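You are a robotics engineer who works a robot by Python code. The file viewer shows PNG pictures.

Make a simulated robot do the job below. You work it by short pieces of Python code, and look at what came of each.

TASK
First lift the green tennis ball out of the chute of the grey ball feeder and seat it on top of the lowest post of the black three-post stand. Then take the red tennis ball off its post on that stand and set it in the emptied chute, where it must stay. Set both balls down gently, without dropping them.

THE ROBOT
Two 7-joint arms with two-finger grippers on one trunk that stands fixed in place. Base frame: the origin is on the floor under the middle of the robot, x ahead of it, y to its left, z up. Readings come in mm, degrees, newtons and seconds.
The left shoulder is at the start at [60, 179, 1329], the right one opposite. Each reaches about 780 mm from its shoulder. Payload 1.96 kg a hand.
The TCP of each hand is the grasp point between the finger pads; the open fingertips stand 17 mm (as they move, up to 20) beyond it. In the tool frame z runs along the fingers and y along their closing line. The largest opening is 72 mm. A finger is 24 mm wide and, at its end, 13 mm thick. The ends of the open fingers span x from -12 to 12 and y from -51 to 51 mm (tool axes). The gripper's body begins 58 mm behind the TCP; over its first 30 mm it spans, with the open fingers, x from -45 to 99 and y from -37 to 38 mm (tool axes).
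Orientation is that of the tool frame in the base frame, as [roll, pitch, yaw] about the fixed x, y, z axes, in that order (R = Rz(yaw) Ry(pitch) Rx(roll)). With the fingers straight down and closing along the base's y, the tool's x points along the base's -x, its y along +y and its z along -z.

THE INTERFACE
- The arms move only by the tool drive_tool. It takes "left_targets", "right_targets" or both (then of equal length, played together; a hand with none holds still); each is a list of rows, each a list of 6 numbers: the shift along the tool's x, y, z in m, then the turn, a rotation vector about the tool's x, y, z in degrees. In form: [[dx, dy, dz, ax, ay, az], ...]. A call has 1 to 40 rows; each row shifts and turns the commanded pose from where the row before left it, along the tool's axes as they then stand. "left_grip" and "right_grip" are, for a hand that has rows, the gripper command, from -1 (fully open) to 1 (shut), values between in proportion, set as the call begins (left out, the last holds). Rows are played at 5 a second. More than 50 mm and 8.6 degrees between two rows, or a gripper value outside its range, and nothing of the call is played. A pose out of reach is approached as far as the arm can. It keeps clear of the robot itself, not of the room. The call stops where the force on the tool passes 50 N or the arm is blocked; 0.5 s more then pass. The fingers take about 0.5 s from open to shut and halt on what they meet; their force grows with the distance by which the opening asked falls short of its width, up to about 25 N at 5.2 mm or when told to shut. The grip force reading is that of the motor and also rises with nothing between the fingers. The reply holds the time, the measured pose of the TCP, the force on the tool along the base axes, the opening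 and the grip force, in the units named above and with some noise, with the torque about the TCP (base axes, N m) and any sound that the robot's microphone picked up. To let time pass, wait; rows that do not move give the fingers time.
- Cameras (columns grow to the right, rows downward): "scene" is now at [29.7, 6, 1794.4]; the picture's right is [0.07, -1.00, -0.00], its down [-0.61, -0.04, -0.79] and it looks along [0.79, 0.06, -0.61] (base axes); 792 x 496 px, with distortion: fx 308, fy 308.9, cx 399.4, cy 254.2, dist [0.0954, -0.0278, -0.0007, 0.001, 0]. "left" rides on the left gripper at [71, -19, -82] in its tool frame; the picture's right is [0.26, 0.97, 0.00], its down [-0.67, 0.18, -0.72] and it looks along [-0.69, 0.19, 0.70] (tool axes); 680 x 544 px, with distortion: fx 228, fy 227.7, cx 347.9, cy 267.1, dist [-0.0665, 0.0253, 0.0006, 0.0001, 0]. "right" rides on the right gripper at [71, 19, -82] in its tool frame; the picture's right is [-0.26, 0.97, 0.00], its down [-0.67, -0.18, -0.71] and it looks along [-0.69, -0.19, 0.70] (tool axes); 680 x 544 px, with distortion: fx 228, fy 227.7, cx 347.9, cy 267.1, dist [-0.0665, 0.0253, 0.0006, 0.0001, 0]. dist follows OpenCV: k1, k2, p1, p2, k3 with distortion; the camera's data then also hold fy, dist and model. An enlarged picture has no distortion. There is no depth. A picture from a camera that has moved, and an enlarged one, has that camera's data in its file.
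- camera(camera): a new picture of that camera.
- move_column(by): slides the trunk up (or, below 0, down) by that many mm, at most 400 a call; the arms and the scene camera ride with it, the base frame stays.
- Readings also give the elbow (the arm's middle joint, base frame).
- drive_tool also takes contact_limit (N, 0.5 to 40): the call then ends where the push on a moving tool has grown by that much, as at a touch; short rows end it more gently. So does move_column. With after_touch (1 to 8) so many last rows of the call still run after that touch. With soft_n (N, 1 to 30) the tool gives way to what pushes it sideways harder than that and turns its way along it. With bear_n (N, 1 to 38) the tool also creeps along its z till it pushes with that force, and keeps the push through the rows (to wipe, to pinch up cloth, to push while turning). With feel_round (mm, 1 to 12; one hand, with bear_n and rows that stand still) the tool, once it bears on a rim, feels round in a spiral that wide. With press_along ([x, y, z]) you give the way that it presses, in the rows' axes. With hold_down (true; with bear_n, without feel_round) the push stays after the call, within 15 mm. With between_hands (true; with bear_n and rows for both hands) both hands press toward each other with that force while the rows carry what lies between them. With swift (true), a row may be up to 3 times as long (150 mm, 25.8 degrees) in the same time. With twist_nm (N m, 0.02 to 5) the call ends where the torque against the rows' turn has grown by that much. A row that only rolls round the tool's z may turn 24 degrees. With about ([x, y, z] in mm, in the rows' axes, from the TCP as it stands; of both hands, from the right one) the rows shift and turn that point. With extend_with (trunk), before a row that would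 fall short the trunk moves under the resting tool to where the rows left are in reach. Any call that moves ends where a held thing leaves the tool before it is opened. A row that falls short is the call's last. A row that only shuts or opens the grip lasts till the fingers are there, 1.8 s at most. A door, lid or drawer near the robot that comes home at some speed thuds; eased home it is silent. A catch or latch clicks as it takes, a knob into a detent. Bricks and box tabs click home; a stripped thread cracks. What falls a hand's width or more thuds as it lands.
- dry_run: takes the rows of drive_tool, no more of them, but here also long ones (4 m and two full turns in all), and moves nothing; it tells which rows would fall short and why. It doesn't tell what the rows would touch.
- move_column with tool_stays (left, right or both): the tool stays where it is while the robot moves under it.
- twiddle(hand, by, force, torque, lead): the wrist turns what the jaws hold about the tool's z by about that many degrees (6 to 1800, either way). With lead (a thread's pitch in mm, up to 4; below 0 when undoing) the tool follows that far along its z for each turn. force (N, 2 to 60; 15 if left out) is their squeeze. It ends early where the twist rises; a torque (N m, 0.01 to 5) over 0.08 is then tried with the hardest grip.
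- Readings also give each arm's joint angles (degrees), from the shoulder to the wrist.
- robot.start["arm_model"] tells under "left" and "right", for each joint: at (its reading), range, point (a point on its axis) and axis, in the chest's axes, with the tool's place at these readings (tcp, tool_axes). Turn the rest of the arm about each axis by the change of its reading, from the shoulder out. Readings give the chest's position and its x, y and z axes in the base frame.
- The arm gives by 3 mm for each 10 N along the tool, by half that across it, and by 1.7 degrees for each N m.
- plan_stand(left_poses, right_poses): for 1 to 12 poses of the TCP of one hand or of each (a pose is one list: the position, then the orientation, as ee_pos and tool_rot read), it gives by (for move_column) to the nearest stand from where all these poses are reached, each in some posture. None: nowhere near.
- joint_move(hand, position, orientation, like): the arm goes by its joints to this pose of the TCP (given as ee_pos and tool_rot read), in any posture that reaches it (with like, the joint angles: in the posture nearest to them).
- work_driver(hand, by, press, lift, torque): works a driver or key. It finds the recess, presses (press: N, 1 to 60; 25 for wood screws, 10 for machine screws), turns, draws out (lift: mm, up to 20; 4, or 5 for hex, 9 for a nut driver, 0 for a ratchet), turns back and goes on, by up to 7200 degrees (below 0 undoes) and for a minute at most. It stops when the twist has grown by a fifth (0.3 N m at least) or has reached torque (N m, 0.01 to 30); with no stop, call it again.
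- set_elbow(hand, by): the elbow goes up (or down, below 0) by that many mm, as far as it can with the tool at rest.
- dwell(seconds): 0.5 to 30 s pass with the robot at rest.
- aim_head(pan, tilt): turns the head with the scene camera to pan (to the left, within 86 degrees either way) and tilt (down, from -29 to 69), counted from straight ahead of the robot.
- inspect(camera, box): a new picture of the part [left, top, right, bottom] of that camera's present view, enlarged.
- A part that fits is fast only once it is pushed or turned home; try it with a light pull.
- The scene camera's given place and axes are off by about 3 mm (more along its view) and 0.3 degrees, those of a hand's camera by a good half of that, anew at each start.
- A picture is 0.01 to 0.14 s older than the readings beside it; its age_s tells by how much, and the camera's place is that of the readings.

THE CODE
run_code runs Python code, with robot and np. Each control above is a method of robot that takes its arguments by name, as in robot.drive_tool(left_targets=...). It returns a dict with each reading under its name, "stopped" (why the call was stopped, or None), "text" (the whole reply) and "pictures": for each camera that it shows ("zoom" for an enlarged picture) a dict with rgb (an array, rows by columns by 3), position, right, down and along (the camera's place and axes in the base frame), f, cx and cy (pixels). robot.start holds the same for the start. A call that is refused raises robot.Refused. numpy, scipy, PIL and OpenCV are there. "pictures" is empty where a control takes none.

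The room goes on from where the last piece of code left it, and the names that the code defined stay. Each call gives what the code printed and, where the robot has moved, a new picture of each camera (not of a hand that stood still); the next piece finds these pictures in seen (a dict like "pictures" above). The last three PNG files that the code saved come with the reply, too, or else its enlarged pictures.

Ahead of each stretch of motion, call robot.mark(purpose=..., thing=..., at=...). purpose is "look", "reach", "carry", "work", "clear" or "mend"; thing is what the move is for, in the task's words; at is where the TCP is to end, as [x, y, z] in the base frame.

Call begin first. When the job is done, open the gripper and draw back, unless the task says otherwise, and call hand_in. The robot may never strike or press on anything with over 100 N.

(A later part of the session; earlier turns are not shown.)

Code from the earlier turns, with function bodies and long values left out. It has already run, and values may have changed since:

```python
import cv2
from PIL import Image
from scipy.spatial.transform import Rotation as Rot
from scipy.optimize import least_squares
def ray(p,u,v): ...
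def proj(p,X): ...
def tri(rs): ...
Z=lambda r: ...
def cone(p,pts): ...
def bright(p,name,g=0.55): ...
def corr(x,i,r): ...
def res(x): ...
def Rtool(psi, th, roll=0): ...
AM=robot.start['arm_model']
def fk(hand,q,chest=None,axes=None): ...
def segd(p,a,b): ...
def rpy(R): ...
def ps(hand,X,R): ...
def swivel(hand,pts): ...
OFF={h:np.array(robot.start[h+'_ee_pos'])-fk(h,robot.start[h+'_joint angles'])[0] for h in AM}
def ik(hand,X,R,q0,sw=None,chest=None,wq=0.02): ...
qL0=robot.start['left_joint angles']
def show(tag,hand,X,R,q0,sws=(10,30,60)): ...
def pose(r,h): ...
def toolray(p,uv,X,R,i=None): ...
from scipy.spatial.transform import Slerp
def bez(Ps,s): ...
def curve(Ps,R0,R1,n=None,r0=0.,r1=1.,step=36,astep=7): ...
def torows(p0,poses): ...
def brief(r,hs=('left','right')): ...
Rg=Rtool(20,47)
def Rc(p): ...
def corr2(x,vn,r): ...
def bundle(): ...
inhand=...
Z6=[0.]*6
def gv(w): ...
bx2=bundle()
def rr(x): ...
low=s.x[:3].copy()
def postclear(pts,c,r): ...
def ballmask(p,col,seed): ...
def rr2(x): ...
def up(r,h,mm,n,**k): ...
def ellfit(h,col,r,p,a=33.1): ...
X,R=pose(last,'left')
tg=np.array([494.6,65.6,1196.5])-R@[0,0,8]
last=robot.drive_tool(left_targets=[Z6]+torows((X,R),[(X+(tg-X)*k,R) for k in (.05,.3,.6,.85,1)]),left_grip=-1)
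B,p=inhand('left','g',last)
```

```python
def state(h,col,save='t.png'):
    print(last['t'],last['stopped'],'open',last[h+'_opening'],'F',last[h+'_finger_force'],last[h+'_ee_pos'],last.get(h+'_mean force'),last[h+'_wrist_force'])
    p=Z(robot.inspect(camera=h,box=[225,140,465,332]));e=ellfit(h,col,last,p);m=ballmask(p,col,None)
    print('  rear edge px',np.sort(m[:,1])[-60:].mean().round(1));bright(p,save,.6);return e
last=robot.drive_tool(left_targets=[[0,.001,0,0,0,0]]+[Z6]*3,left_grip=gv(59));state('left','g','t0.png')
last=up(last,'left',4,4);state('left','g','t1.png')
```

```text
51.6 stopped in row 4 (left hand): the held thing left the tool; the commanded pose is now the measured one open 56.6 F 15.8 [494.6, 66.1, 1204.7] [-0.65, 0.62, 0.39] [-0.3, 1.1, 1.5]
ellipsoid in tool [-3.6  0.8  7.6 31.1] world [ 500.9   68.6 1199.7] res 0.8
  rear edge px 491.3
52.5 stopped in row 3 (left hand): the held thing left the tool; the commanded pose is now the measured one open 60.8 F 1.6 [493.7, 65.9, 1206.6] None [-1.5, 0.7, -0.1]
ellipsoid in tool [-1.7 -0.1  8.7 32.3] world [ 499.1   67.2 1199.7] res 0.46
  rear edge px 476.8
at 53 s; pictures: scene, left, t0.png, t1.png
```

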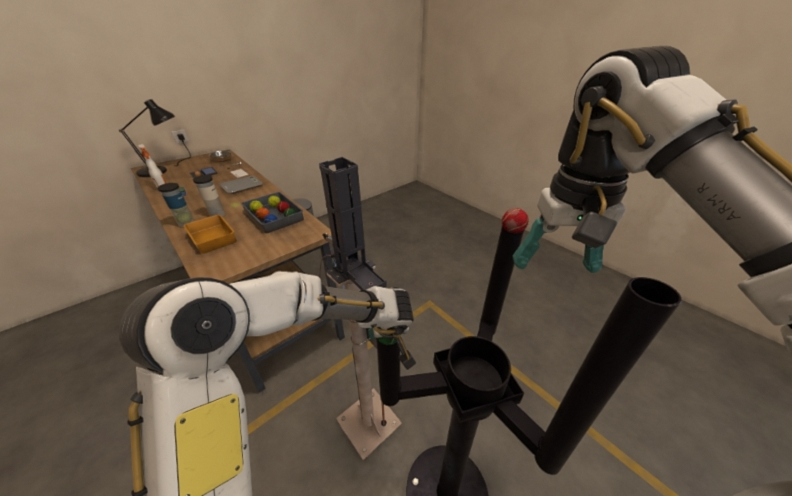

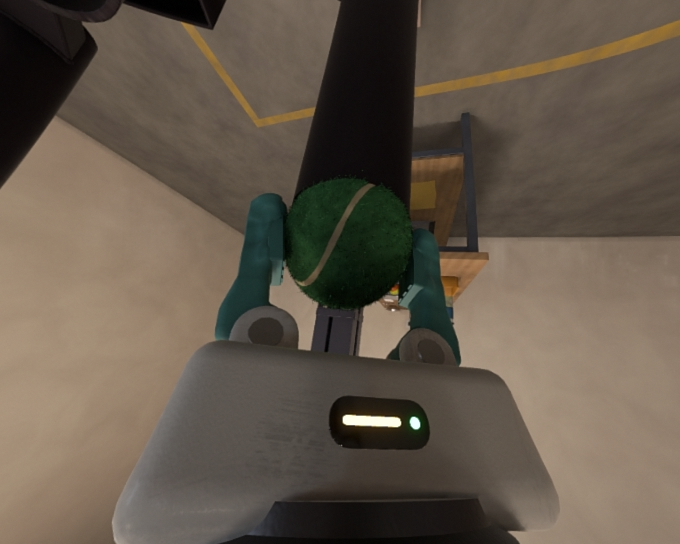

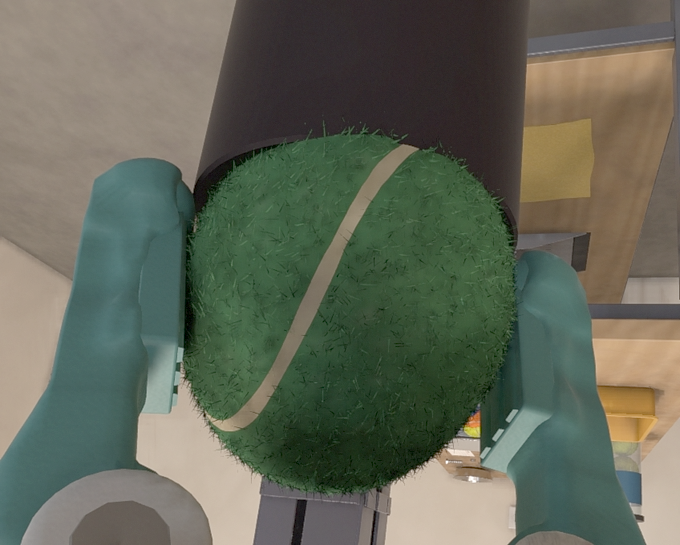

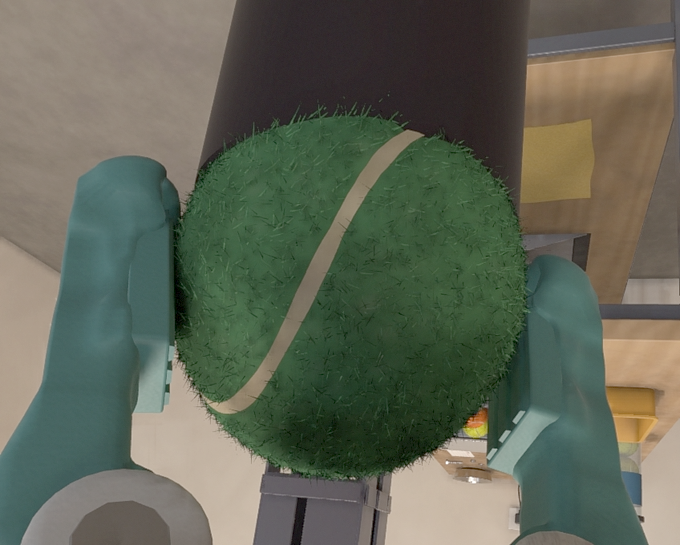

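```python
for i in range(8):
    last=robot.dwell(seconds=0.5);state('left','g','t.png')
```

```text
53.0 None open 57.0 F 17.8 [494.4, 66.2, 1208.5] [-1.32, 0.89, -0.48] [-0.7, -0.8, -0.7]
ellipsoid in tool [-0.6  0.1 11.3 30.9] world [ 500.    67.8 1198.8] res 0.56
  rear edge px 474.5
53.5 None open 71.2 F 0.1 [494.1, 66.0, 1208.0] [-0.06, 0.1, -0.02] [-0.4, 0.1, 0.8]
ellipsoid in tool [ 0.6  0.1 11.4 32.6] world [ 498.8   67.4 1197.6] res 0.5
  rear edge px 467.9
54.1 None open 58.7 F 7.6 [494.0, 66.0, 1208.8] [-0.67, 0.51, 1.71] [-1.1, 1.8, 4.1]
ellipsoid in tool [-0.3 -0.1 12.6 31.5] world [ 500.    67.5 1197.8] res 0.51
  rear edge px 466.0
54.6 None open 60.7 F 0.1 [493.9, 66.2, 1206.3] [-0.24, -0.3, 1.13] [-0.1, 0.4, -0.1]
ellipsoid in tool [-0.3  0.  12.1 31.7] world [ 499.6   67.8 1195.7] res 0.57
  rear edge px 460.8
55.1 None open 59.0 F 12.6 [493.7, 66.4, 1206.7] [0.31, 0.87, 0.83] [-0.4, 1.4, 1.5]
ellipsoid in tool [-0.1 -0.7 10.8 31.7] world [ 498.9   67.1 1197.2] res 0.54
  rear edge px 461.3
55.6 None open 61.2 F 0.2 [493.9, 65.9, 1206.0] [-0.13, 0.47, 1.2] [-0.3, 0.6, -0.3]
ellipsoid in tool [ 0.4  0.7 12.9 30.4] world [ 499.3   68.1 1194.4] res 0.54
  rear edge px 458.0
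56.2 None open 59.9 F 4.0 [493.8, 66.4, 1206.5] [0.68, 0.15, 0.16] [1.1, 0.5, 2.2]
ellipsoid in tool [-0.2 -1.2 11.7 32.1] world [ 499.6   66.7 1196.2] res 0.46
  rear edge px 457.6
56.7 None open 59.0 F 1.8 [494.0, 66.9, 1207.4] [1.29, 1.02, 1.72] [0.9, 0.5, 2.9]
ellipsoid in tool [ 0.5 -1.4 12.1 31.7] world [ 499.4   66.9 1196.5] res 0.5
  rear edge px 457.5
at 57 s; pictures: scene, t.png
```

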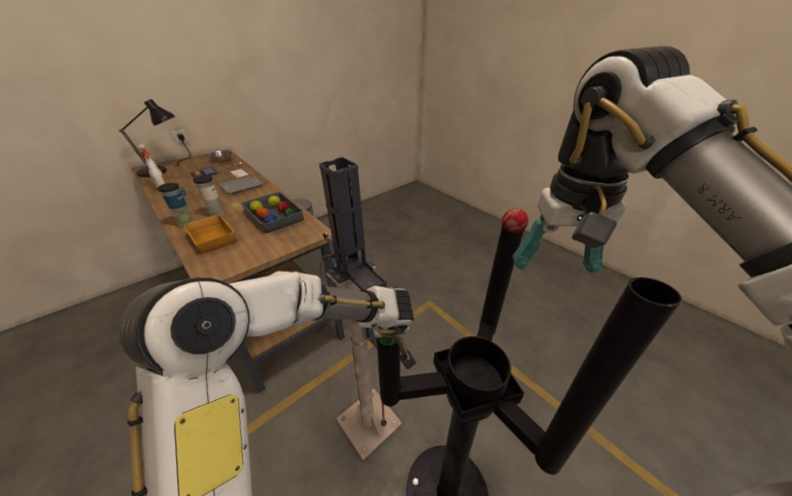

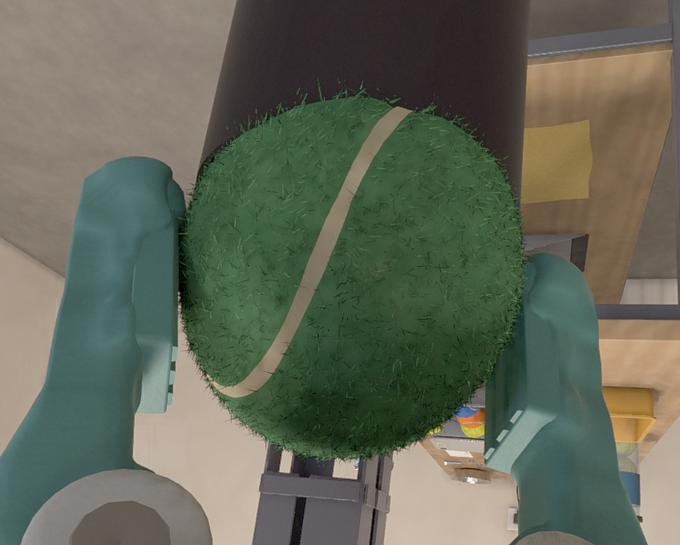

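```python
robot.mark(purpose='mend',thing='green tennis ball',at=[494,66,1212])
last=robot.drive_tool(left_targets=[Z6]*4,left_grip=1);state('left','g','t0.png')
last=up(last,'left',5,5,contact_limit=30);e=state('left','g','t1.png')
```

```text
58.3 None open 47.9 F 21.2 [493.6, 66.5, 1208.6] [0.06, -0.08, 2.75] [-0.9, 0.2, 3.3]
ellipsoid in tool [ 2.3 -1.4 11.5 25.6] world [ 497.3   66.  1197.4] res 0.52
  rear edge px 455.9
59.6 None open 46.7 F 22.1 [493.7, 66.7, 1212.3] None [-0.4, -0.7, -0.7]
ellipsoid in tool [ 4.7 -1.6 10.6 23.5] world [ 494.9   65.4 1200.7] res 0.51
  rear edge px 455.9
at 60 s; pictures: scene, left, t0.png, t1.png
```

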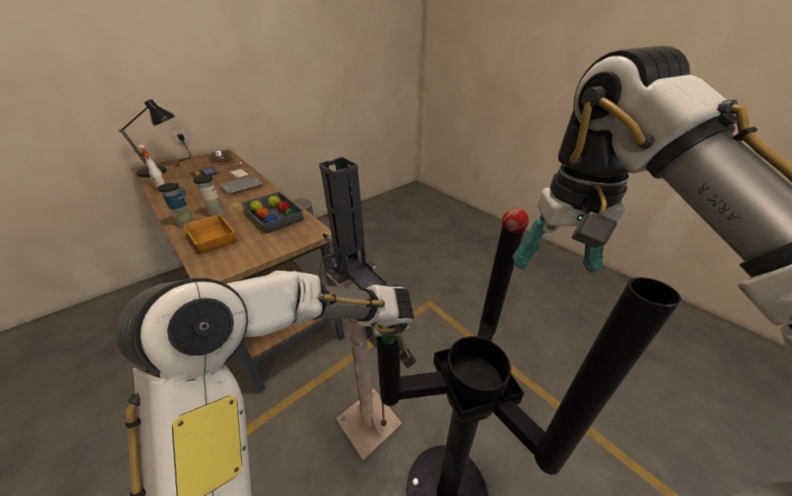

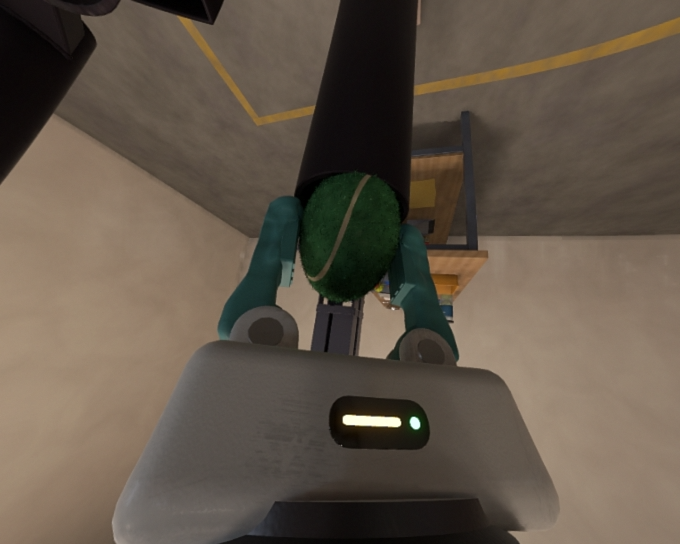

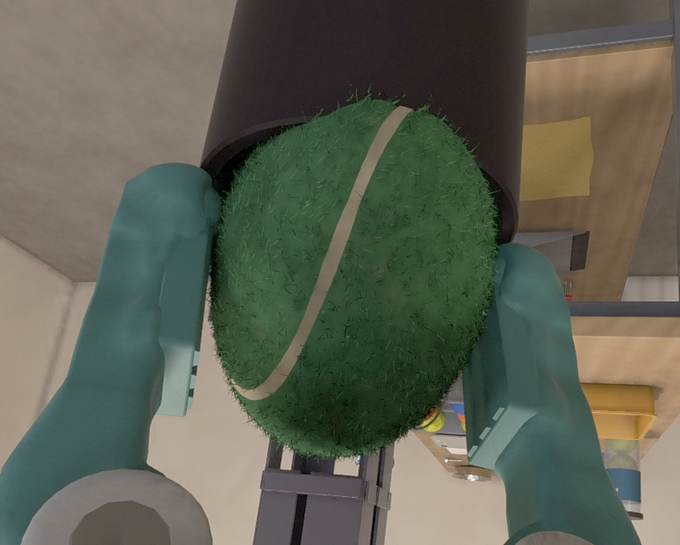

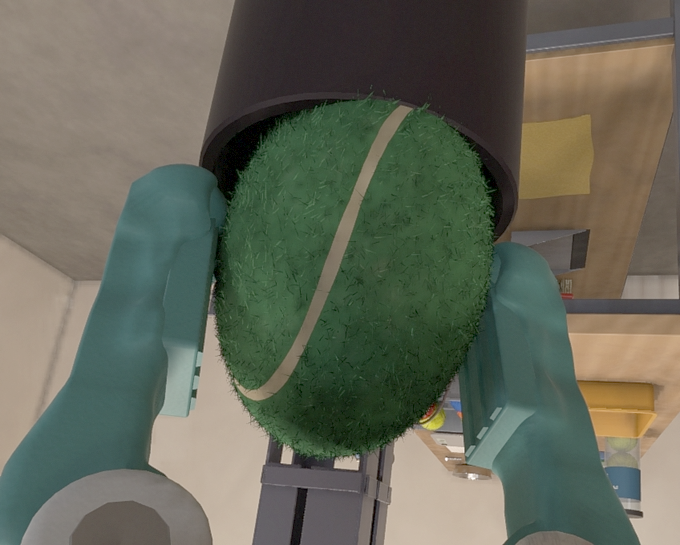

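```python
X,R=pose(last,'left');bt=np.array([3.6,0,11.]);fw=np.cross(R[:,1],[0,0,1.])
ax=np.array([495.7,66.,1187.])
edge=ax+25.5*(np.cos(.15)*R[:,1]*[1,1,0]+np.sin(.15)*fw)
tg=edge+[0,0,35]-R@bt
robot.mark(purpose='mend',thing='green tennis ball',at=[float(a) for a in tg-[0,0,10]])
path=curve([X,X+[0,0,20],tg-R[:,1]*20+[0,0,2],tg],R,R,n=7)
last=robot.drive_tool(left_targets=torows((X,R),path));e=state('left','g','t0.png');print(tg)
X,R=pose(last,'left');d=X+R@bt-ax;print('ball from axis',d,np.linalg.norm(d[:2]))
def rimview(save='t.png'):
    p=Z(robot.inspect(camera='left',box=[215,100,455,292]));im=bright(p,save,.5).copy()
    p['position']=p['position']+Rc(p)@bx2[6:9]
    for t in np.linspace(0,6.28,60):
        u,v=proj(p,ax+29.2*np.array([np.cos(t),np.sin(t),0]))[0];cv2.circle(im,(int(round(u)),int(round(v))),1,(255,255,0),-1)
    Image.fromarray(im).save(save);return p
p=rimview()
_=bright(Z(robot.inspect(camera='right',box=[455,115,555,195])),'t3.png',.55)
```

```text
61.4 None open 46.7 F 21.5 [492.7, 90.8, 1233.2] None [0.4, -0.3, 0.3]
ellipsoid in tool [ 6.2 -1.8  8.1 23. ] world [ 491.6   88.7 1223.1] res 0.32
  rear edge px 455.3
[ 490.87129828   90.82906349 1233.39550596]
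ball from axis [-1.03868537 25.30565681 34.80449404] 25.326964557304088
at 61 s; pictures: scene, left, t0.png, t.png, t3.png
```

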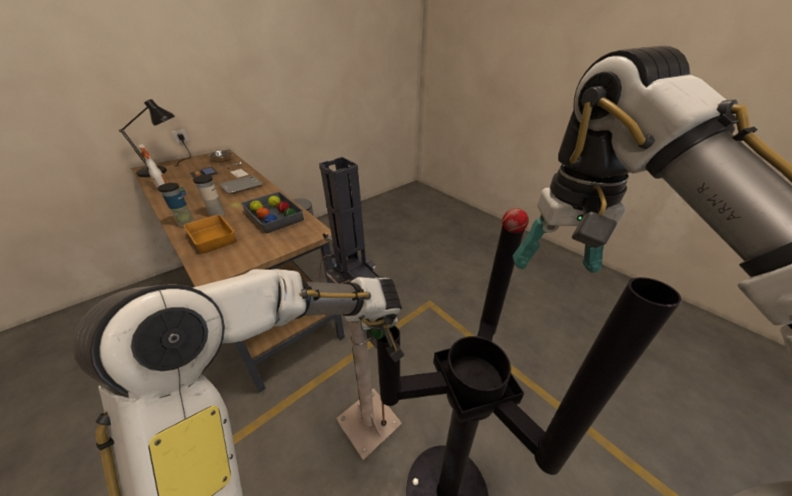

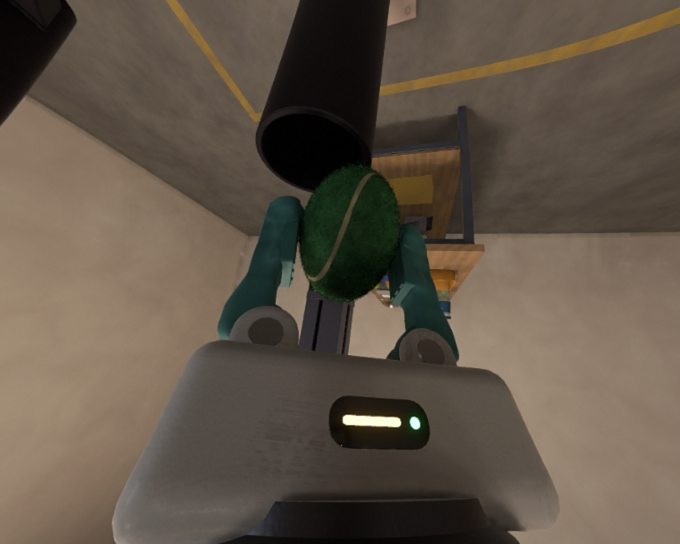

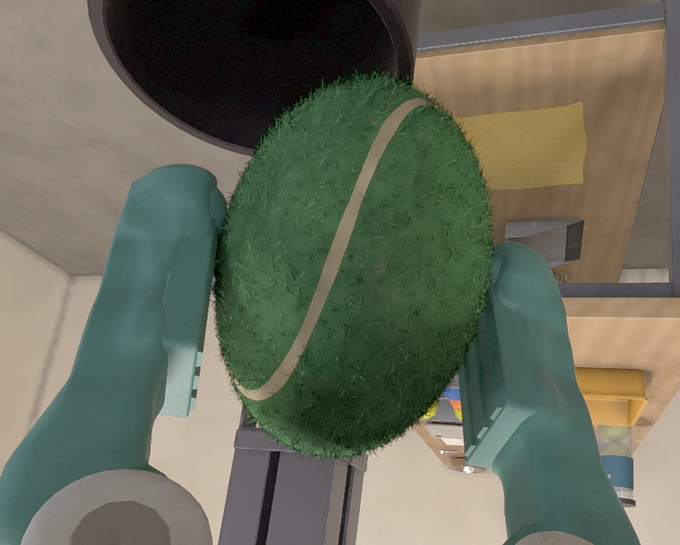

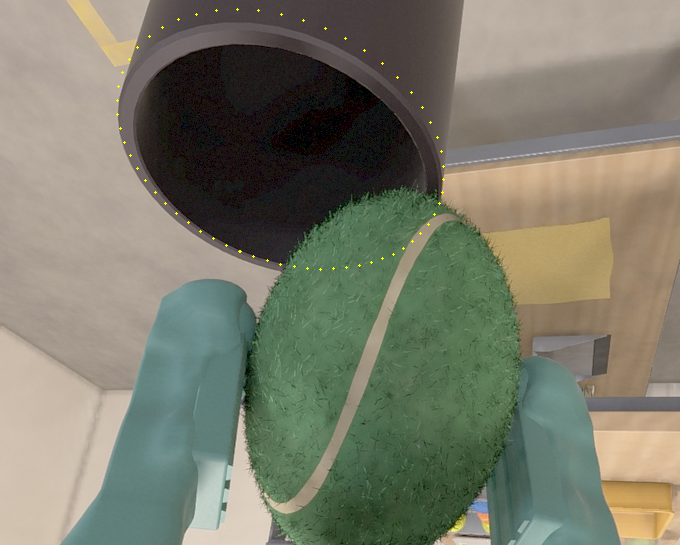

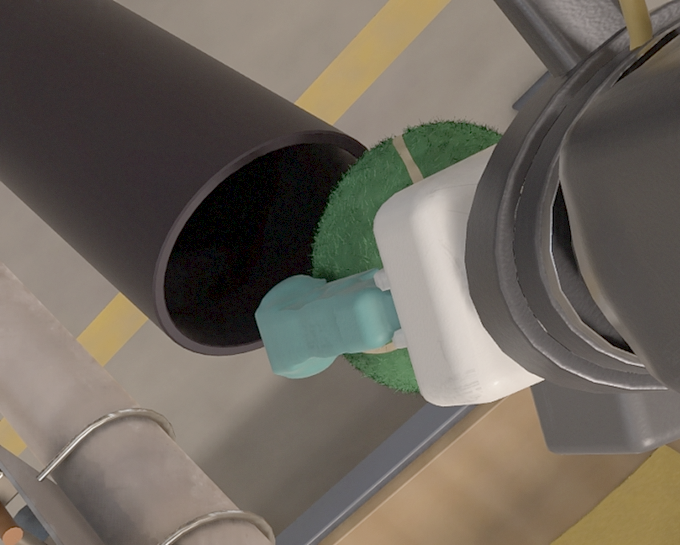

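```python
X,R=pose(last,'left')
last=robot.drive_tool(left_targets=torows((X,R),[(X+[0,0,-k],R) for k in (1.5,3,4.5,6,7,8,9,10,11,12,13)]),contact_limit=2.5);e=state('left','g','t0.png')
X,R=pose(last,'left');d=X+R@bt-ax;print('ball from axis',d,np.linalg.norm(d[:2]))
p=rimview()
_=bright(Z(robot.inspect(camera='right',box=[455,115,555,195])),'t3.png',.55)
```

```text
64.2 stopped in row 11 (left hand): the force on the tool changed by as much as was asked; the commanded pose now lies on the row's line, as far along as the tool got open 46.7 F 21.7 [492.6, 89.5, 1220.7] None [-0.8, 0.8, -0.1]
ellipsoid in tool [ 4.7 -1.3 10.1 23.5] world [ 493.6   88.4 1209.6] res 0.49
  rear edge px 455.5
ball from axis [-1.13957089 24.00907917 22.30449404] 24.036108349877612
at 64 s; pictures: scene, left, t0.png, t.png, t3.png
```

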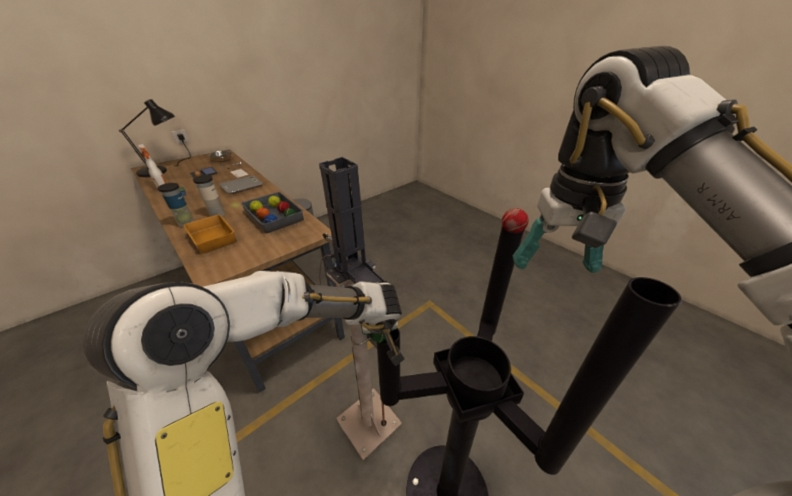

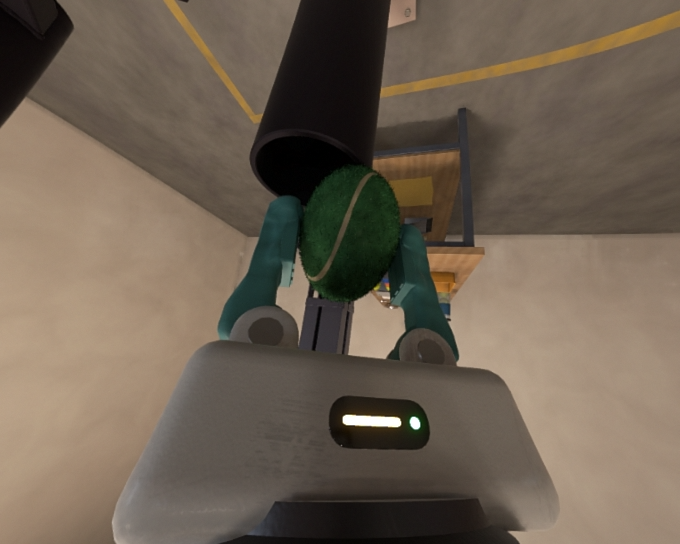

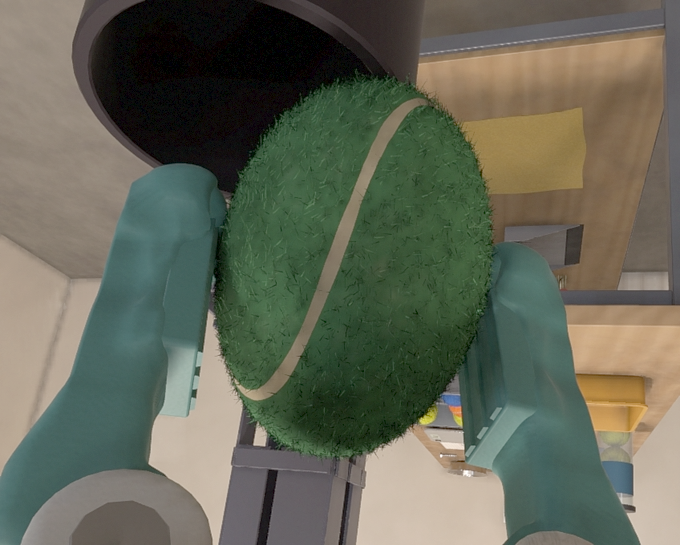

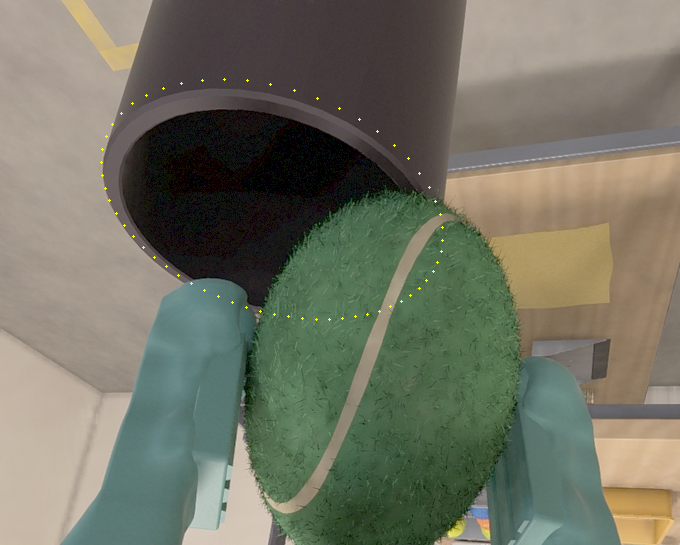

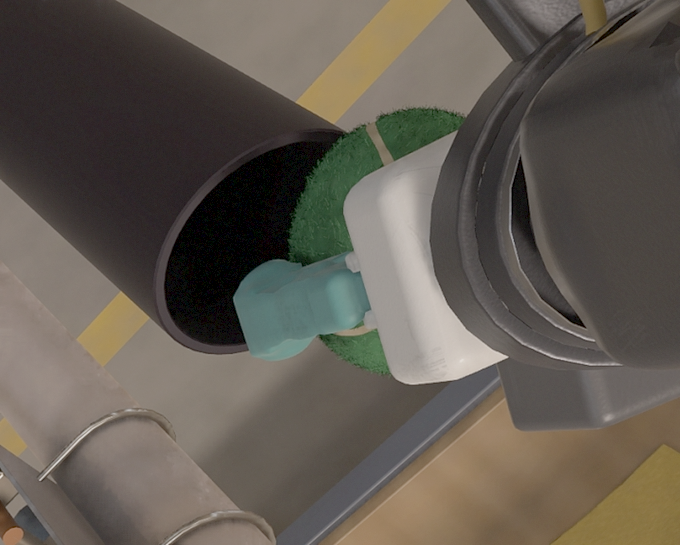

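```python
last=robot.drive_tool(left_targets=[Z6]*7,left_grip=-1,soft_n=6);print(last['text'])
B,p=inhand('left','g',last,box=[205,120,465,328]);print('from axis',B-ax)
_=bright(Z(robot.inspect(camera='right',box=[455,115,555,195])),'t3.png',.55)
```

```text
t: 66.4
left_ee_pos: [491.8, 87.0, 1221.6]
left_tool_rot: [-179.7, 28.2, -165.0]
left_wrist_force: [-0.3, -3.2, 2.3]
left_mean force: [0.34, -4.28, 3.63]
left_torque: [-0.12, -0.03, -0.05]
left_opening: 71.8
left_finger_force: 0.2
left_joint angles: [35.8, 30.9, 62.6, 116.7, 109.4, -44.3, -95.4]
left_elbow: [199.9, 243.6, 1551.4]
right_ee_pos: [363.1, -175.2, 1543.7]
right_tool_rot: [179.9, 0.0, 179.8]
right_wrist_force: [-0.5, 0.6, 0.3]
right_mean force: [0.09, -0.09, 0.19]
right_torque: [0.01, 0.0, -0.02]
right_opening: 71.9
right_finger_force: 0.2
right_joint angles: [78.1, 29.4, 116.4, 75.9, 151.0, -115.1, -151.6]
right_elbow: [115.8, -287.7, 1570.5]
left joints allow a turn about the tool's z of: [80.0, -300.0]
trunk travel left (down, up): [-874.0, 116.0]
chest position: [1.4, -2.8, 1328.7]
chest axes: [[1.0, 0.0, -0.0014], [0.0, 1.0, 0.001], [0.0014, -0.001, 1.0]]
head pan, tilt: [4.1, 37.5]
ball [ 498.3   80.7 1212.8] in tool [ 0.  -7.7 10. ] fit 9.49
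from axis [ 2.61803087 14.73646425 25.80685924]
at 66 s; pictures: scene, left, t.png, t3.png
```

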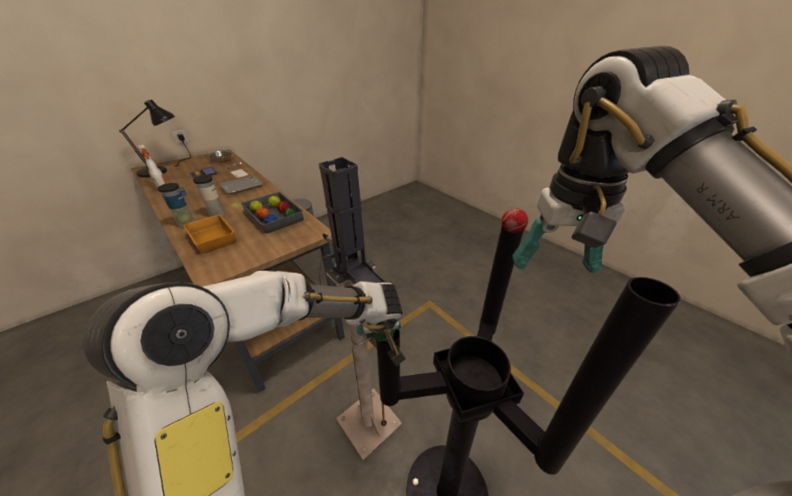

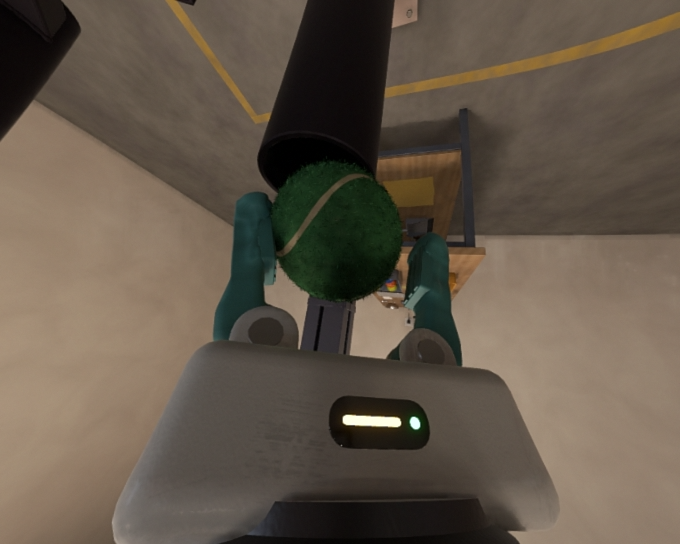

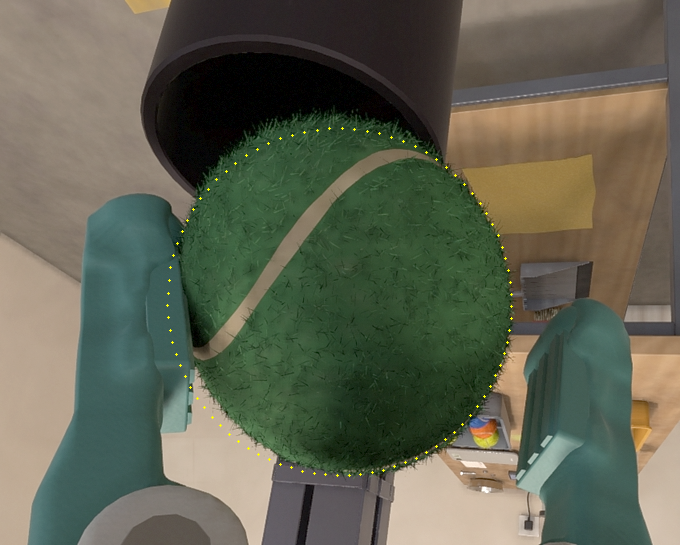

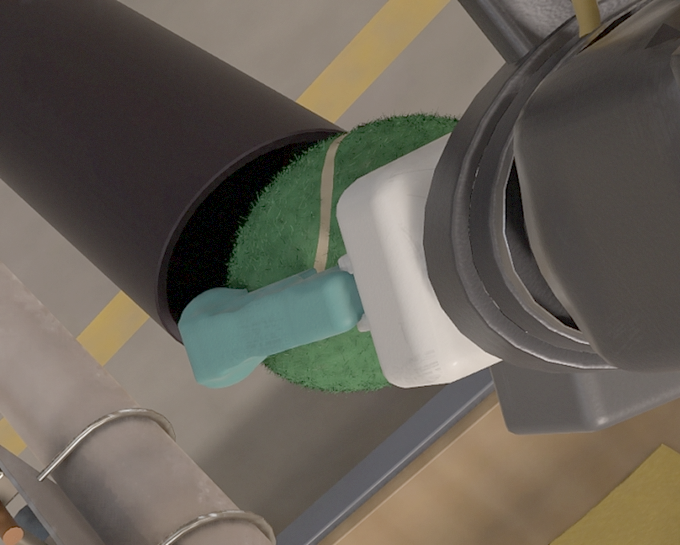

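```python
X,R=pose(last,'left');tg=np.array([492.7,65.0,1217.5])
robot.mark(purpose='mend',thing='green tennis ball',at=[float(a) for a in tg])
last=robot.drive_tool(left_targets=torows((X,R),curve([X,X+[.5,-12,0],tg],R,R,n=12)));print(last['text'])
B,p=inhand('left','g',last,box=[205,120,465,328]);print('from axis',B-ax)
_=bright(Z(robot.inspect(camera='right',box=[455,115,555,195])),'t3.png',.55)
```

```text
t: 69.1
left_ee_pos: [492.4, 67.3, 1217.4]
left_tool_rot: [179.8, 28.2, -165.1]
left_wrist_force: [-0.5, 0.1, -0.9]
left_torque: [-0.01, 0.03, -0.02]
left_opening: 71.7
left_finger_force: 0.1
left_joint angles: [30.7, 33.1, 61.1, 114.7, 107.9, -46.8, -92.3]
left_elbow: [215.5, 235.4, 1547.5]
right_ee_pos: [363.2, -174.4, 1543.8]
right_tool_rot: [180.0, 0.0, 179.8]
right_wrist_force: [0.3, 0.3, -0.6]
right_torque: [-0.01, 0.02, -0.04]
right_opening: 71.9
right_finger_force: 0.0
right_joint angles: [78.2, 29.4, 116.5, 75.9, 151.0, -115.2, -151.6]
right_elbow: [115.8, -287.7, 1570.5]
left joints allow a turn about the tool's z of: [80.0, -280.0]
trunk travel left (down, up): [-874.0, 116.0]
chest position: [1.9, -0.4, 1328.4]
chest axes: [[1.0, 0.0, -0.0015], [0.0, 1.0, 0.0004], [0.0015, -0.0004, 1.0]]
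head pan, tilt: [4.1, 37.5]
ball [ 495.    64.4 1208.2] in tool [ 2.8 -3.5  8.9] fit 1.5
from axis [-0.73328688 -1.62720779 21.23977476]
at 69 s; pictures: scene, left, t.png, t3.png
```

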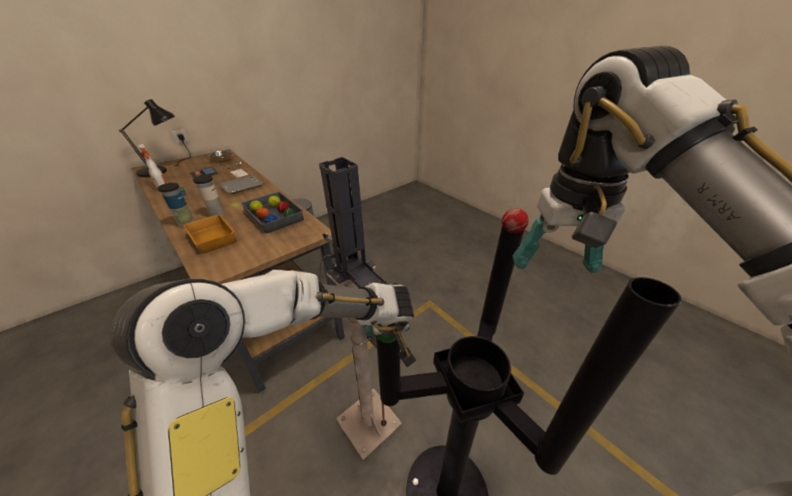

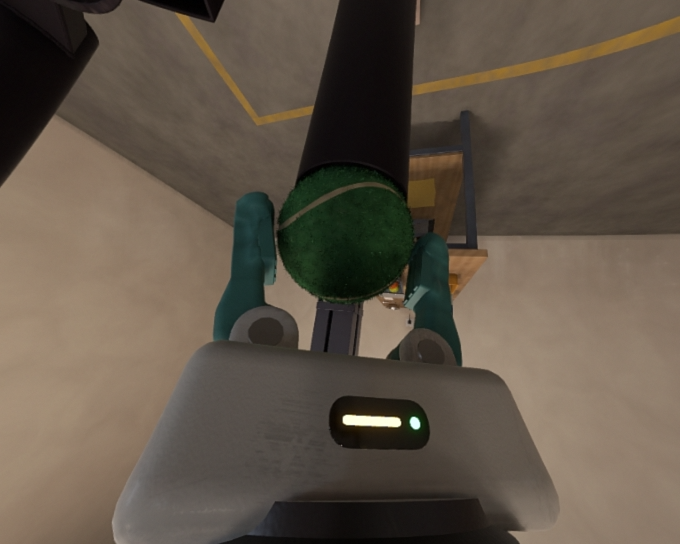

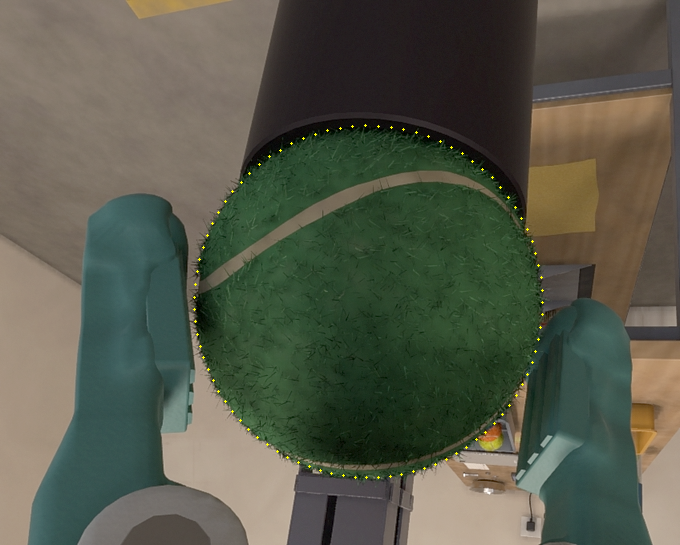

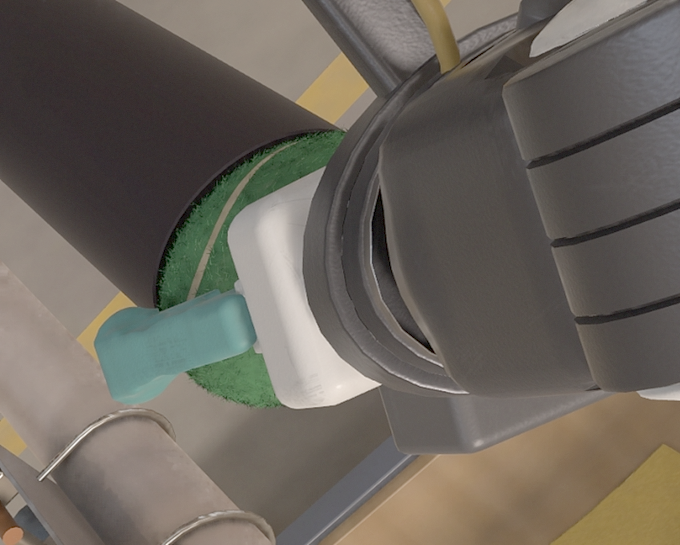

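```python
import time
def rod(a,t):
    K=np.array([[0,-a[2],a[1]],[a[2],0,-a[0]],[-a[1],a[0],0]]);return np.eye(3)+np.sin(t)*K+(1-np.cos(t))*K@K
AMn={h:(np.array(m['point']),np.array(m['axis'])/np.linalg.norm(m['axis'],axis=1)[:,None],np.array(m['at']),np.array(m['tcp']),np.array(m['tool_axes']).T) for h,m in AM.items()}
CA=np.array(robot.start['chest axes']).T;CP=np.array(robot.start['chest position'])
def fk(hand,q,chest=None):
    Pp,Aa,at,tcp,T=AMn[hand];R=CA.copy();t=(CP if chest is None else np.array(chest)).copy();pts=[]
    for i in range(7):
        pts.append(R@Pp[i]+t);Ri=rod(Aa[i],np.radians(q[i]-at[i]));t=t+R@(Pp[i]-Ri@Pp[i]);R=R@Ri
    return R@tcp+t,R@T,np.array(pts)
rd=np.array([770.3,-251.3,1351.3]);near=np.array([380.,-328,1478]);gb=np.array([495.5,65.6,1208])
qLnow=np.array(last['left_joint angles']);qLch=np.array([10.9,73.5,43.1,51.1,92.4,-43.4,-111.0])
print('swivels',swivel('left',fk('left',qLnow)[2]),swivel('left',fk('left',qLch)[2]))
def armclear(pts):
    seg=np.r_[np.linspace(pts[1],pts[3],10),np.linspace(pts[3],pts[5],14)];return postclear(seg,near,30)
for psi,th,ro in [(-15,25,0),(-25,25,0),(-25,15,0),(-30,20,0),(-15,30,0),(10,10,0),(10,10,90),(20,10,0)]:
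    for sw in (25,45):
        R=Rtool(psi,th,ro);q,e,s,p=ik('right',rd-R[:,2]*5,R,[20,60,40,55,90,-30,-130],sw);print(psi,th,ro,q.round(0),round(e,1),'elb',p[3].round(0),'clear',round(armclear(p)))
R=Rtool(-20,22);qRred=ik('right',rd-R[:,2]*5,R,[20,60,40,55,90,-30,-130],38)[0]
rg=np.array(AM['left']['range']);mg=np.array([10,10,10,38,18,12,18.]);lo=rg[:,0]+mg;hi=rg[:,1]-np.minimum(mg,18)
def hres(x):
    a,b=x[:7],x[7:];fl=fk('left',a);fr=fk('right',b)
    Hl=fl[0]+fl[1][:,2]*9;Hr=fr[0]+fr[1][:,2]*5
    ang=np.degrees(np.arccos(np.clip(fl[1][:,2]@fr[1][:,2],-1,1)))
    return np.r_[(Hl-Hr),max(0,132-ang)*5,fl[1][:,1]@fr[1][:,1]*200,(swivel('left',fl[2])-38)*2,(swivel('right',fr[2])-38)*2,max(0,110-armclear(fr[2])),max(0,1370-Hl[2]),max(0,Hl[0]-680),
        .1*(a-qLnow),.1*(a-qLch),.1*(b-qRred),.03*(Hl-[640,0,1380])]
rs=np.random.RandomState(0);sol=[];t0=time.time()
for i in range(14):
    x0=np.r_[qLch,qRred];x0[[4,5,6,11,12,13]]=np.r_[rs.uniform(lo[4:],hi[4:]),rs.uniform(lo[4:],hi[4:])];x0=np.clip(x0,np.r_[lo,lo]+.1,np.r_[hi,hi]-.1)
    s=least_squares(hres,x0,bounds=(np.r_[lo,lo],np.r_[hi,hi]),max_nfev=150);sol.append((s.cost,s.x))
    if time.time()-t0>45:break
sol.sort(key=lambda s:s[0])
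for c,x in sol[:7]:
    fl=fk('left',x[:7]);fr=fk('right',x[7:]);print(round(c),x.round(0),fl[0].round(0),'zL',fl[1][:,2].round(2),'xL',fl[1][:,0].round(2),'zR',fr[1][:,2].round(2),'xR',fr[1][:,0].round(2),round(armclear(fr[2])))
```

```text
swivels 28.911847359637253 41.07339414997311
-15 25 0 [  18.   53.   31.   55.   99.  -25. -117.] 0.0 elb [ 286. -233. 1468.] clear 74
-15 25 0 [  27.   59.   54.   55.   81.  -34. -117.] 0.0 elb [ 288. -263. 1448.] clear 51
-25 25 0 [  13.   55.   30.   49.   94.  -36. -108.] 0.0 elb [ 296. -215. 1456.] clear 92
-25 25 0 [  21.   61.   52.   49.   77.  -44. -109.] 0.0 elb [ 300. -241. 1438.] clear 73
-25 15 0 [ 15.  54.  31.  58.  67. -36. -82.] 0.0 elb [ 293. -222. 1461.] clear 89
-25 15 0 [ 24.  61.  53.  58.  54. -44. -89.] 0.0 elb [ 296. -253. 1439.] clear 65
-30 20 0 [ 11.  57.  30.  50.  82. -41. -95.] 0.0 elb [ 300. -208. 1450.] clear 101
-30 20 0 [ 19.  63.  52.  50.  66. -48. -98.] 0.0 elb [ 304. -234. 1432.] clear 79
-15 30 0 [  16.   54.   31.   49.  116.  -30. -133.] 0.0 elb [ 291. -228. 1461.] clear 76
-15 30 0 [  24.   60.   53.   49.   94.  -37. -130.] 0.0 elb [ 294. -253. 1444.] clear 57
10 10 0 [  28.   54.   31.   63.  112.   13. -141.] 0.0 elb [ 275. -274. 1463.] clear 22
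10 10 0 [  38.   61.   53.   63.  123.    4. -169.] 0.2 elb [ 270. -308. 1440.] clear 1
10 10 90 [ 28.  54.  32.  63. 112.  13. -51.] 0.1 elb [ 274. -274. 1463.] clear 22
10 10 90 [ 38.  61.  53.  63. 126.   4. -83.] 0.0 elb [ 270. -309. 1439.] clear 1
20 10 0 [  29.   58.   30.   55.   78.   24. -110.] 0.0 elb [ 281. -281. 1447.] clear 7
20 10 0 [ 37.  64.  51.  55.  50.  16. -99.] 0.1 elb [ 276. -310. 1427.] clear 0
132 [  24.   40.   62.   72.  128.  -59. -104.   -9.   86.   37.   42.  -38.
 -103.  -99.] [ 613.   61. 1378.] zL [ 0.53 -0.04 -0.85] xL [-0.68 -0.62 -0.39] zR [0.27 0.11 0.96] xR [ 0.43 -0.9  -0.02] 192
181 [  61.   44.   63.  103.   73.   43.  -81.   20.   50.   53.   78.   53.
   43. -140.] [ 570.  120. 1371.] zL [ 0.57 -0.82 -0.07] xL [-0.64 -0.39 -0.67] zR [ 0.19  0.96 -0.2 ] xR [ 0.52 -0.27 -0.81] 109
211 [   2.   51.   48.   45.  111. -103.  -28.  -31.   81.   38.   40.   12.
 -103. -154.] [ 588.  134. 1377.] zL [ 0.12  0.55 -0.82] xL [ 0.65 -0.67 -0.36] zR [ 0.66 -0.41  0.63] xR [-0.46 -0.88 -0.1 ] 280
211 [   3.   51.   48.   45.  111. -103.  -27.  -31.   81.   38.   40.   11.
 -103. -154.] [ 589.  134. 1377.] zL [ 0.13  0.55 -0.83] xL [ 0.65 -0.67 -0.35] zR [ 0.65 -0.41  0.63] xR [-0.46 -0.88 -0.1 ] 279
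212 [   5.   49.   49.   47.  117.  -97.  -23.  -28.   83.   37.   40.    4.
 -103. -154.] [ 598.  121. 1378.] zL [ 0.2   0.43 -0.88] xL [ 0.68 -0.71 -0.2 ] zR [ 0.6  -0.35  0.72] xR [-0.45 -0.89 -0.06] 268
220 [ -14.   61.   43.   89.    4. -103.  -99.   17.   46.   51.   49.  146.
 -103. -110.] [ 538. -143. 1365.] zL [0.81 0.02 0.58] xL [ 0.37  0.75 -0.55] zR [-0.11 -0.03 -0.99] xR [-0.62  0.79  0.04] 113
254 [  42.   38.   72.  103.   64.   -9. -149.    8.   84.   37.   40.  -81.
 -103.  -41.] [ 598.   -5. 1373.] zL [ 0.78 -0.5  -0.39] xL [ 0.19  0.77 -0.6 ] zR [-0.07  0.63  0.78] xR [ 0.98 -0.11  0.18] 110
at 69 s; pictures: none, as the robot has not moved
```

```python
tower=np.array([825.,229,1475]);redpost=np.array([770.3,-251.3,1331])
def armpts(f): return np.r_[np.linspace(f[2][1],f[2][3],10),np.linspace(f[2][3],f[2][5],14),np.linspace(f[2][5],f[0],8),[f[0]+f[1]@[70,0,-80]]]
def hres(x):
    a,b=x[:7],x[7:];fl=fk('left',a);fr=fk('right',b)
    Hl=fl[0]+fl[1][:,2]*9;Hr=fr[0]+fr[1][:,2]*5;pl,pr=armpts(fl),armpts(fr)
    ang=np.degrees(np.arccos(np.clip(fl[1][:,2]@fr[1][:,2],-1,1)))
    return np.r_[(Hl-Hr),max(0,135-ang)*5,fl[1][:,1]@fr[1][:,1]*200,(swivel('left',fl[2])-38)*2,(swivel('right',fr[2])-38)*2,max(0,110-armclear(fr[2])),
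        max(0,150-np.linalg.norm(pr-gb,axis=1).min()),max(0,100-postclear(pr,redpost,30)),max(0,110-postclear(np.r_[pl,pr],tower,52)),max(0,1330-Hl[2]),
        .1*(a-qLnow),.1*(a-qLch),.1*(b-qRred),.03*(Hl-[640,0,1380])]
R=Rtool(-25,18);qRred=ik('right',rd-R[:,2]*5,R,[20,60,40,55,90,-30,-130],38)[0];print(qRred.round(0))
sol2=[]
for x0 in [sol[0][1],sol[1][1],sol[6][1],np.r_[10,45,50,60,120,-50,-104,10,75,45,60,-40,-100,-80]]:
    s=least_squares(hres,np.clip(x0,np.r_[lo,lo]+.1,np.r_[hi,hi]-.1),bounds=(np.r_[lo,lo],np.r_[hi,hi]),max_nfev=300);x=s.x;sol2.append(x)
    fl=fk('left',x[:7]);fr=fk('right',x[7:]);print(round(s.cost),x.round(0),fl[0].round(0),'zL',fl[1][:,2].round(2),'xL',fl[1][:,0].round(2),'zR',fr[1][:,2].round(2),'xR',fr[1][:,0].round(2),round(armclear(fr[2])),'wR',fr[2][5].round(0),'zR in L',(fl[1].T@fr[1][:,2]).round(2))
```

```text
[ 21.  58.  46.  56.  66. -41. -93.]
127 [  14.   40.   60.   64.  128.  -57. -101.   -1.   83.   38.   40.  -49.
 -103.  -94.] [ 623.   -6. 1424.] zL [ 0.62 -0.14 -0.77] xL [-0.66 -0.63 -0.41] zR [0.11 0.2  0.97] xR [ 0.41 -0.9   0.13] 150 wR [ 607.  -45. 1229.] zR in L [-0.6  -0.37 -0.71]
208 [  69.   42.   68.  111.   74.   43.  -77.   26.   46.   57.   86.   51.
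   43. -136.] [ 536.  114. 1371.] zL [ 0.55 -0.83 -0.07] xL [-0.69 -0.41 -0.59] zR [ 0.14  0.96 -0.24] xR [ 0.48 -0.28 -0.83] 109 wR [ 514.  -78. 1418.] zR in L [-0.34  0.62 -0.7 ]
232 [  41.   40.   68.  104.   68.   -8. -144.    8.   87.   36.   40.  -84.
 -103.  -33.] [5.940e+02 1.000e+00 1.334e+03] zL [ 0.74 -0.49 -0.45] xL [ 0.05  0.72 -0.69] zR [-0.06  0.66  0.74] xR [1.   0.03 0.05] 110 wR [ 611. -131. 1186.] zR in L [-0.04  0.71 -0.71]
127 [  14.   40.   60.   64.  128.  -57. -101.   -1.   83.   38.   40.  -49.
 -103.  -94.] [ 623.   -6. 1424.] zL [ 0.62 -0.14 -0.77] xL [-0.66 -0.63 -0.41] zR [0.11 0.2  0.97] xR [ 0.41 -0.9   0.13] 150 wR [ 607.  -45. 1229.] zR in L [-0.6  -0.37 -0.71]
at 69 s; pictures: none, as the robot has not moved
```

```python
def track(hand,q,poses,sub=3):
    q=np.array(q,float);out=[];f=fk(hand,q);Xp,Rp_=f[0]+OFF[hand],f[1]
    for X1,R1 in poses:
        sl=Slerp([0,1],Rot.from_matrix([Rp_,R1]))
        for k in range(1,sub+1):
            Xt=Xp+(X1-Xp)*k/sub;Rt=sl(k/sub).as_matrix()
            for it in range(3):
                f=fk(hand,q);e=np.r_[(Xt-f[0]-OFF[hand])/1000,Rot.from_matrix(Rt@f[1].T).as_rotvec()]
                J=np.zeros((6,7))
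                for j in range(7):
                    q2=q.copy();q2[j]+=.01;g=fk(hand,q2);J[:,j]=np.r_[(g[0]-f[0])/1000,Rot.from_matrix(g[1]@f[1].T).as_rotvec()]/np.radians(.01)
                q=np.clip(q+np.degrees(J.T@np.linalg.solve(J@J.T+1e-5*np.eye(6),e)),rg[:,0],rg[:,1])
        out.append(q.copy());Xp,Rp_=X1,R1
    return out
p0=pose(robot.start,'left');pre_=np.array([688.9,128.5,1208.9])
qq=track('left',qL0,curve([p0[0],pre_-Rg[:,2]*90,pre_],p0[1],Rg,r1=0.85))[-1];print('model',qq.round(0),'actual [15,57,43,72,93,-46,-101]')
Rr=Rtool(-27,20);p0=pose(last,'right');preR=rd-Rr[:,2]*65
pathR=curve([p0[0],p0[0]+[150,0,0],preR-Rr[:,2]*50+[0,0,25],preR],p0[1],Rr,r1=0.95)
qs=track('right',last['right_joint angles'],pathR+[(rd-Rr[:,2]*5,Rr)])
for q in qs: f=fk('right',q);print(q.round(0),round(swivel('right',f[2])),f[2][3].round(0),round(armclear(f[2])))
qRred=qs[-1]
print(robot.dry_run(right_targets=torows(p0,pathR+[(rd-Rr[:,2]*5,Rr)]))['text'])
```

```text
model [  14.   57.   42.   71.   95.  -45. -102.] actual [15,57,43,72,93,-46,-101]
[  76.   28.  114.   74.  150. -113. -152.] 46 [ 117. -283. 1572.] 222
[  74.   27.  111.   73.  148. -110. -152.] 45 [ 122. -278. 1573.] 220
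[  71.   27.  107.   73.  145. -105. -152.] 43 [ 128. -274. 1573.] 215
[  67.   27.  103.   73.  142.  -99. -151.] 42 [ 134. -270. 1572.] 209
[  64.   27.   98.   74.  138.  -92. -150.] 40 [ 141. -268. 1571.] 200
[  61.   27.   94.   75.  133.  -85. -146.] 39 [ 149. -267. 1569.] 189
[  57.   28.   88.   77.  128.  -76. -142.] 38 [ 157. -265. 1566.] 175
[  53.   29.   83.   79.  121.  -68. -136.] 37 [ 168. -264. 1562.] 160
[  48.   30.   76.   81.  113.  -61. -128.] 36 [ 181. -262. 1556.] 144
[  42.   32.   69.   82.  103.  -56. -119.] 35 [ 196. -259. 1549.] 128
[  37.   35.   63.   81.   93.  -52. -109.] 34 [ 212. -256. 1539.] 115
[ 33.  39.  57.  80.  82. -50. -99.] 34 [ 229. -252. 1527.] 103
[ 29.  42.  53.  79.  73. -49. -90.] 34 [ 244. -249. 1514.] 95
[ 27.  45.  51.  76.  68. -49. -87.] 35 [ 256. -248. 1502.] 89
[ 26.  48.  50.  74.  67. -48. -87.] 36 [ 263. -248. 1493.] 85
[ 20.  60.  48.  53.  69. -44. -98.] 41 [ 299. -237. 1442.] 77
every row is in reach
at 69 s; pictures: scene
```

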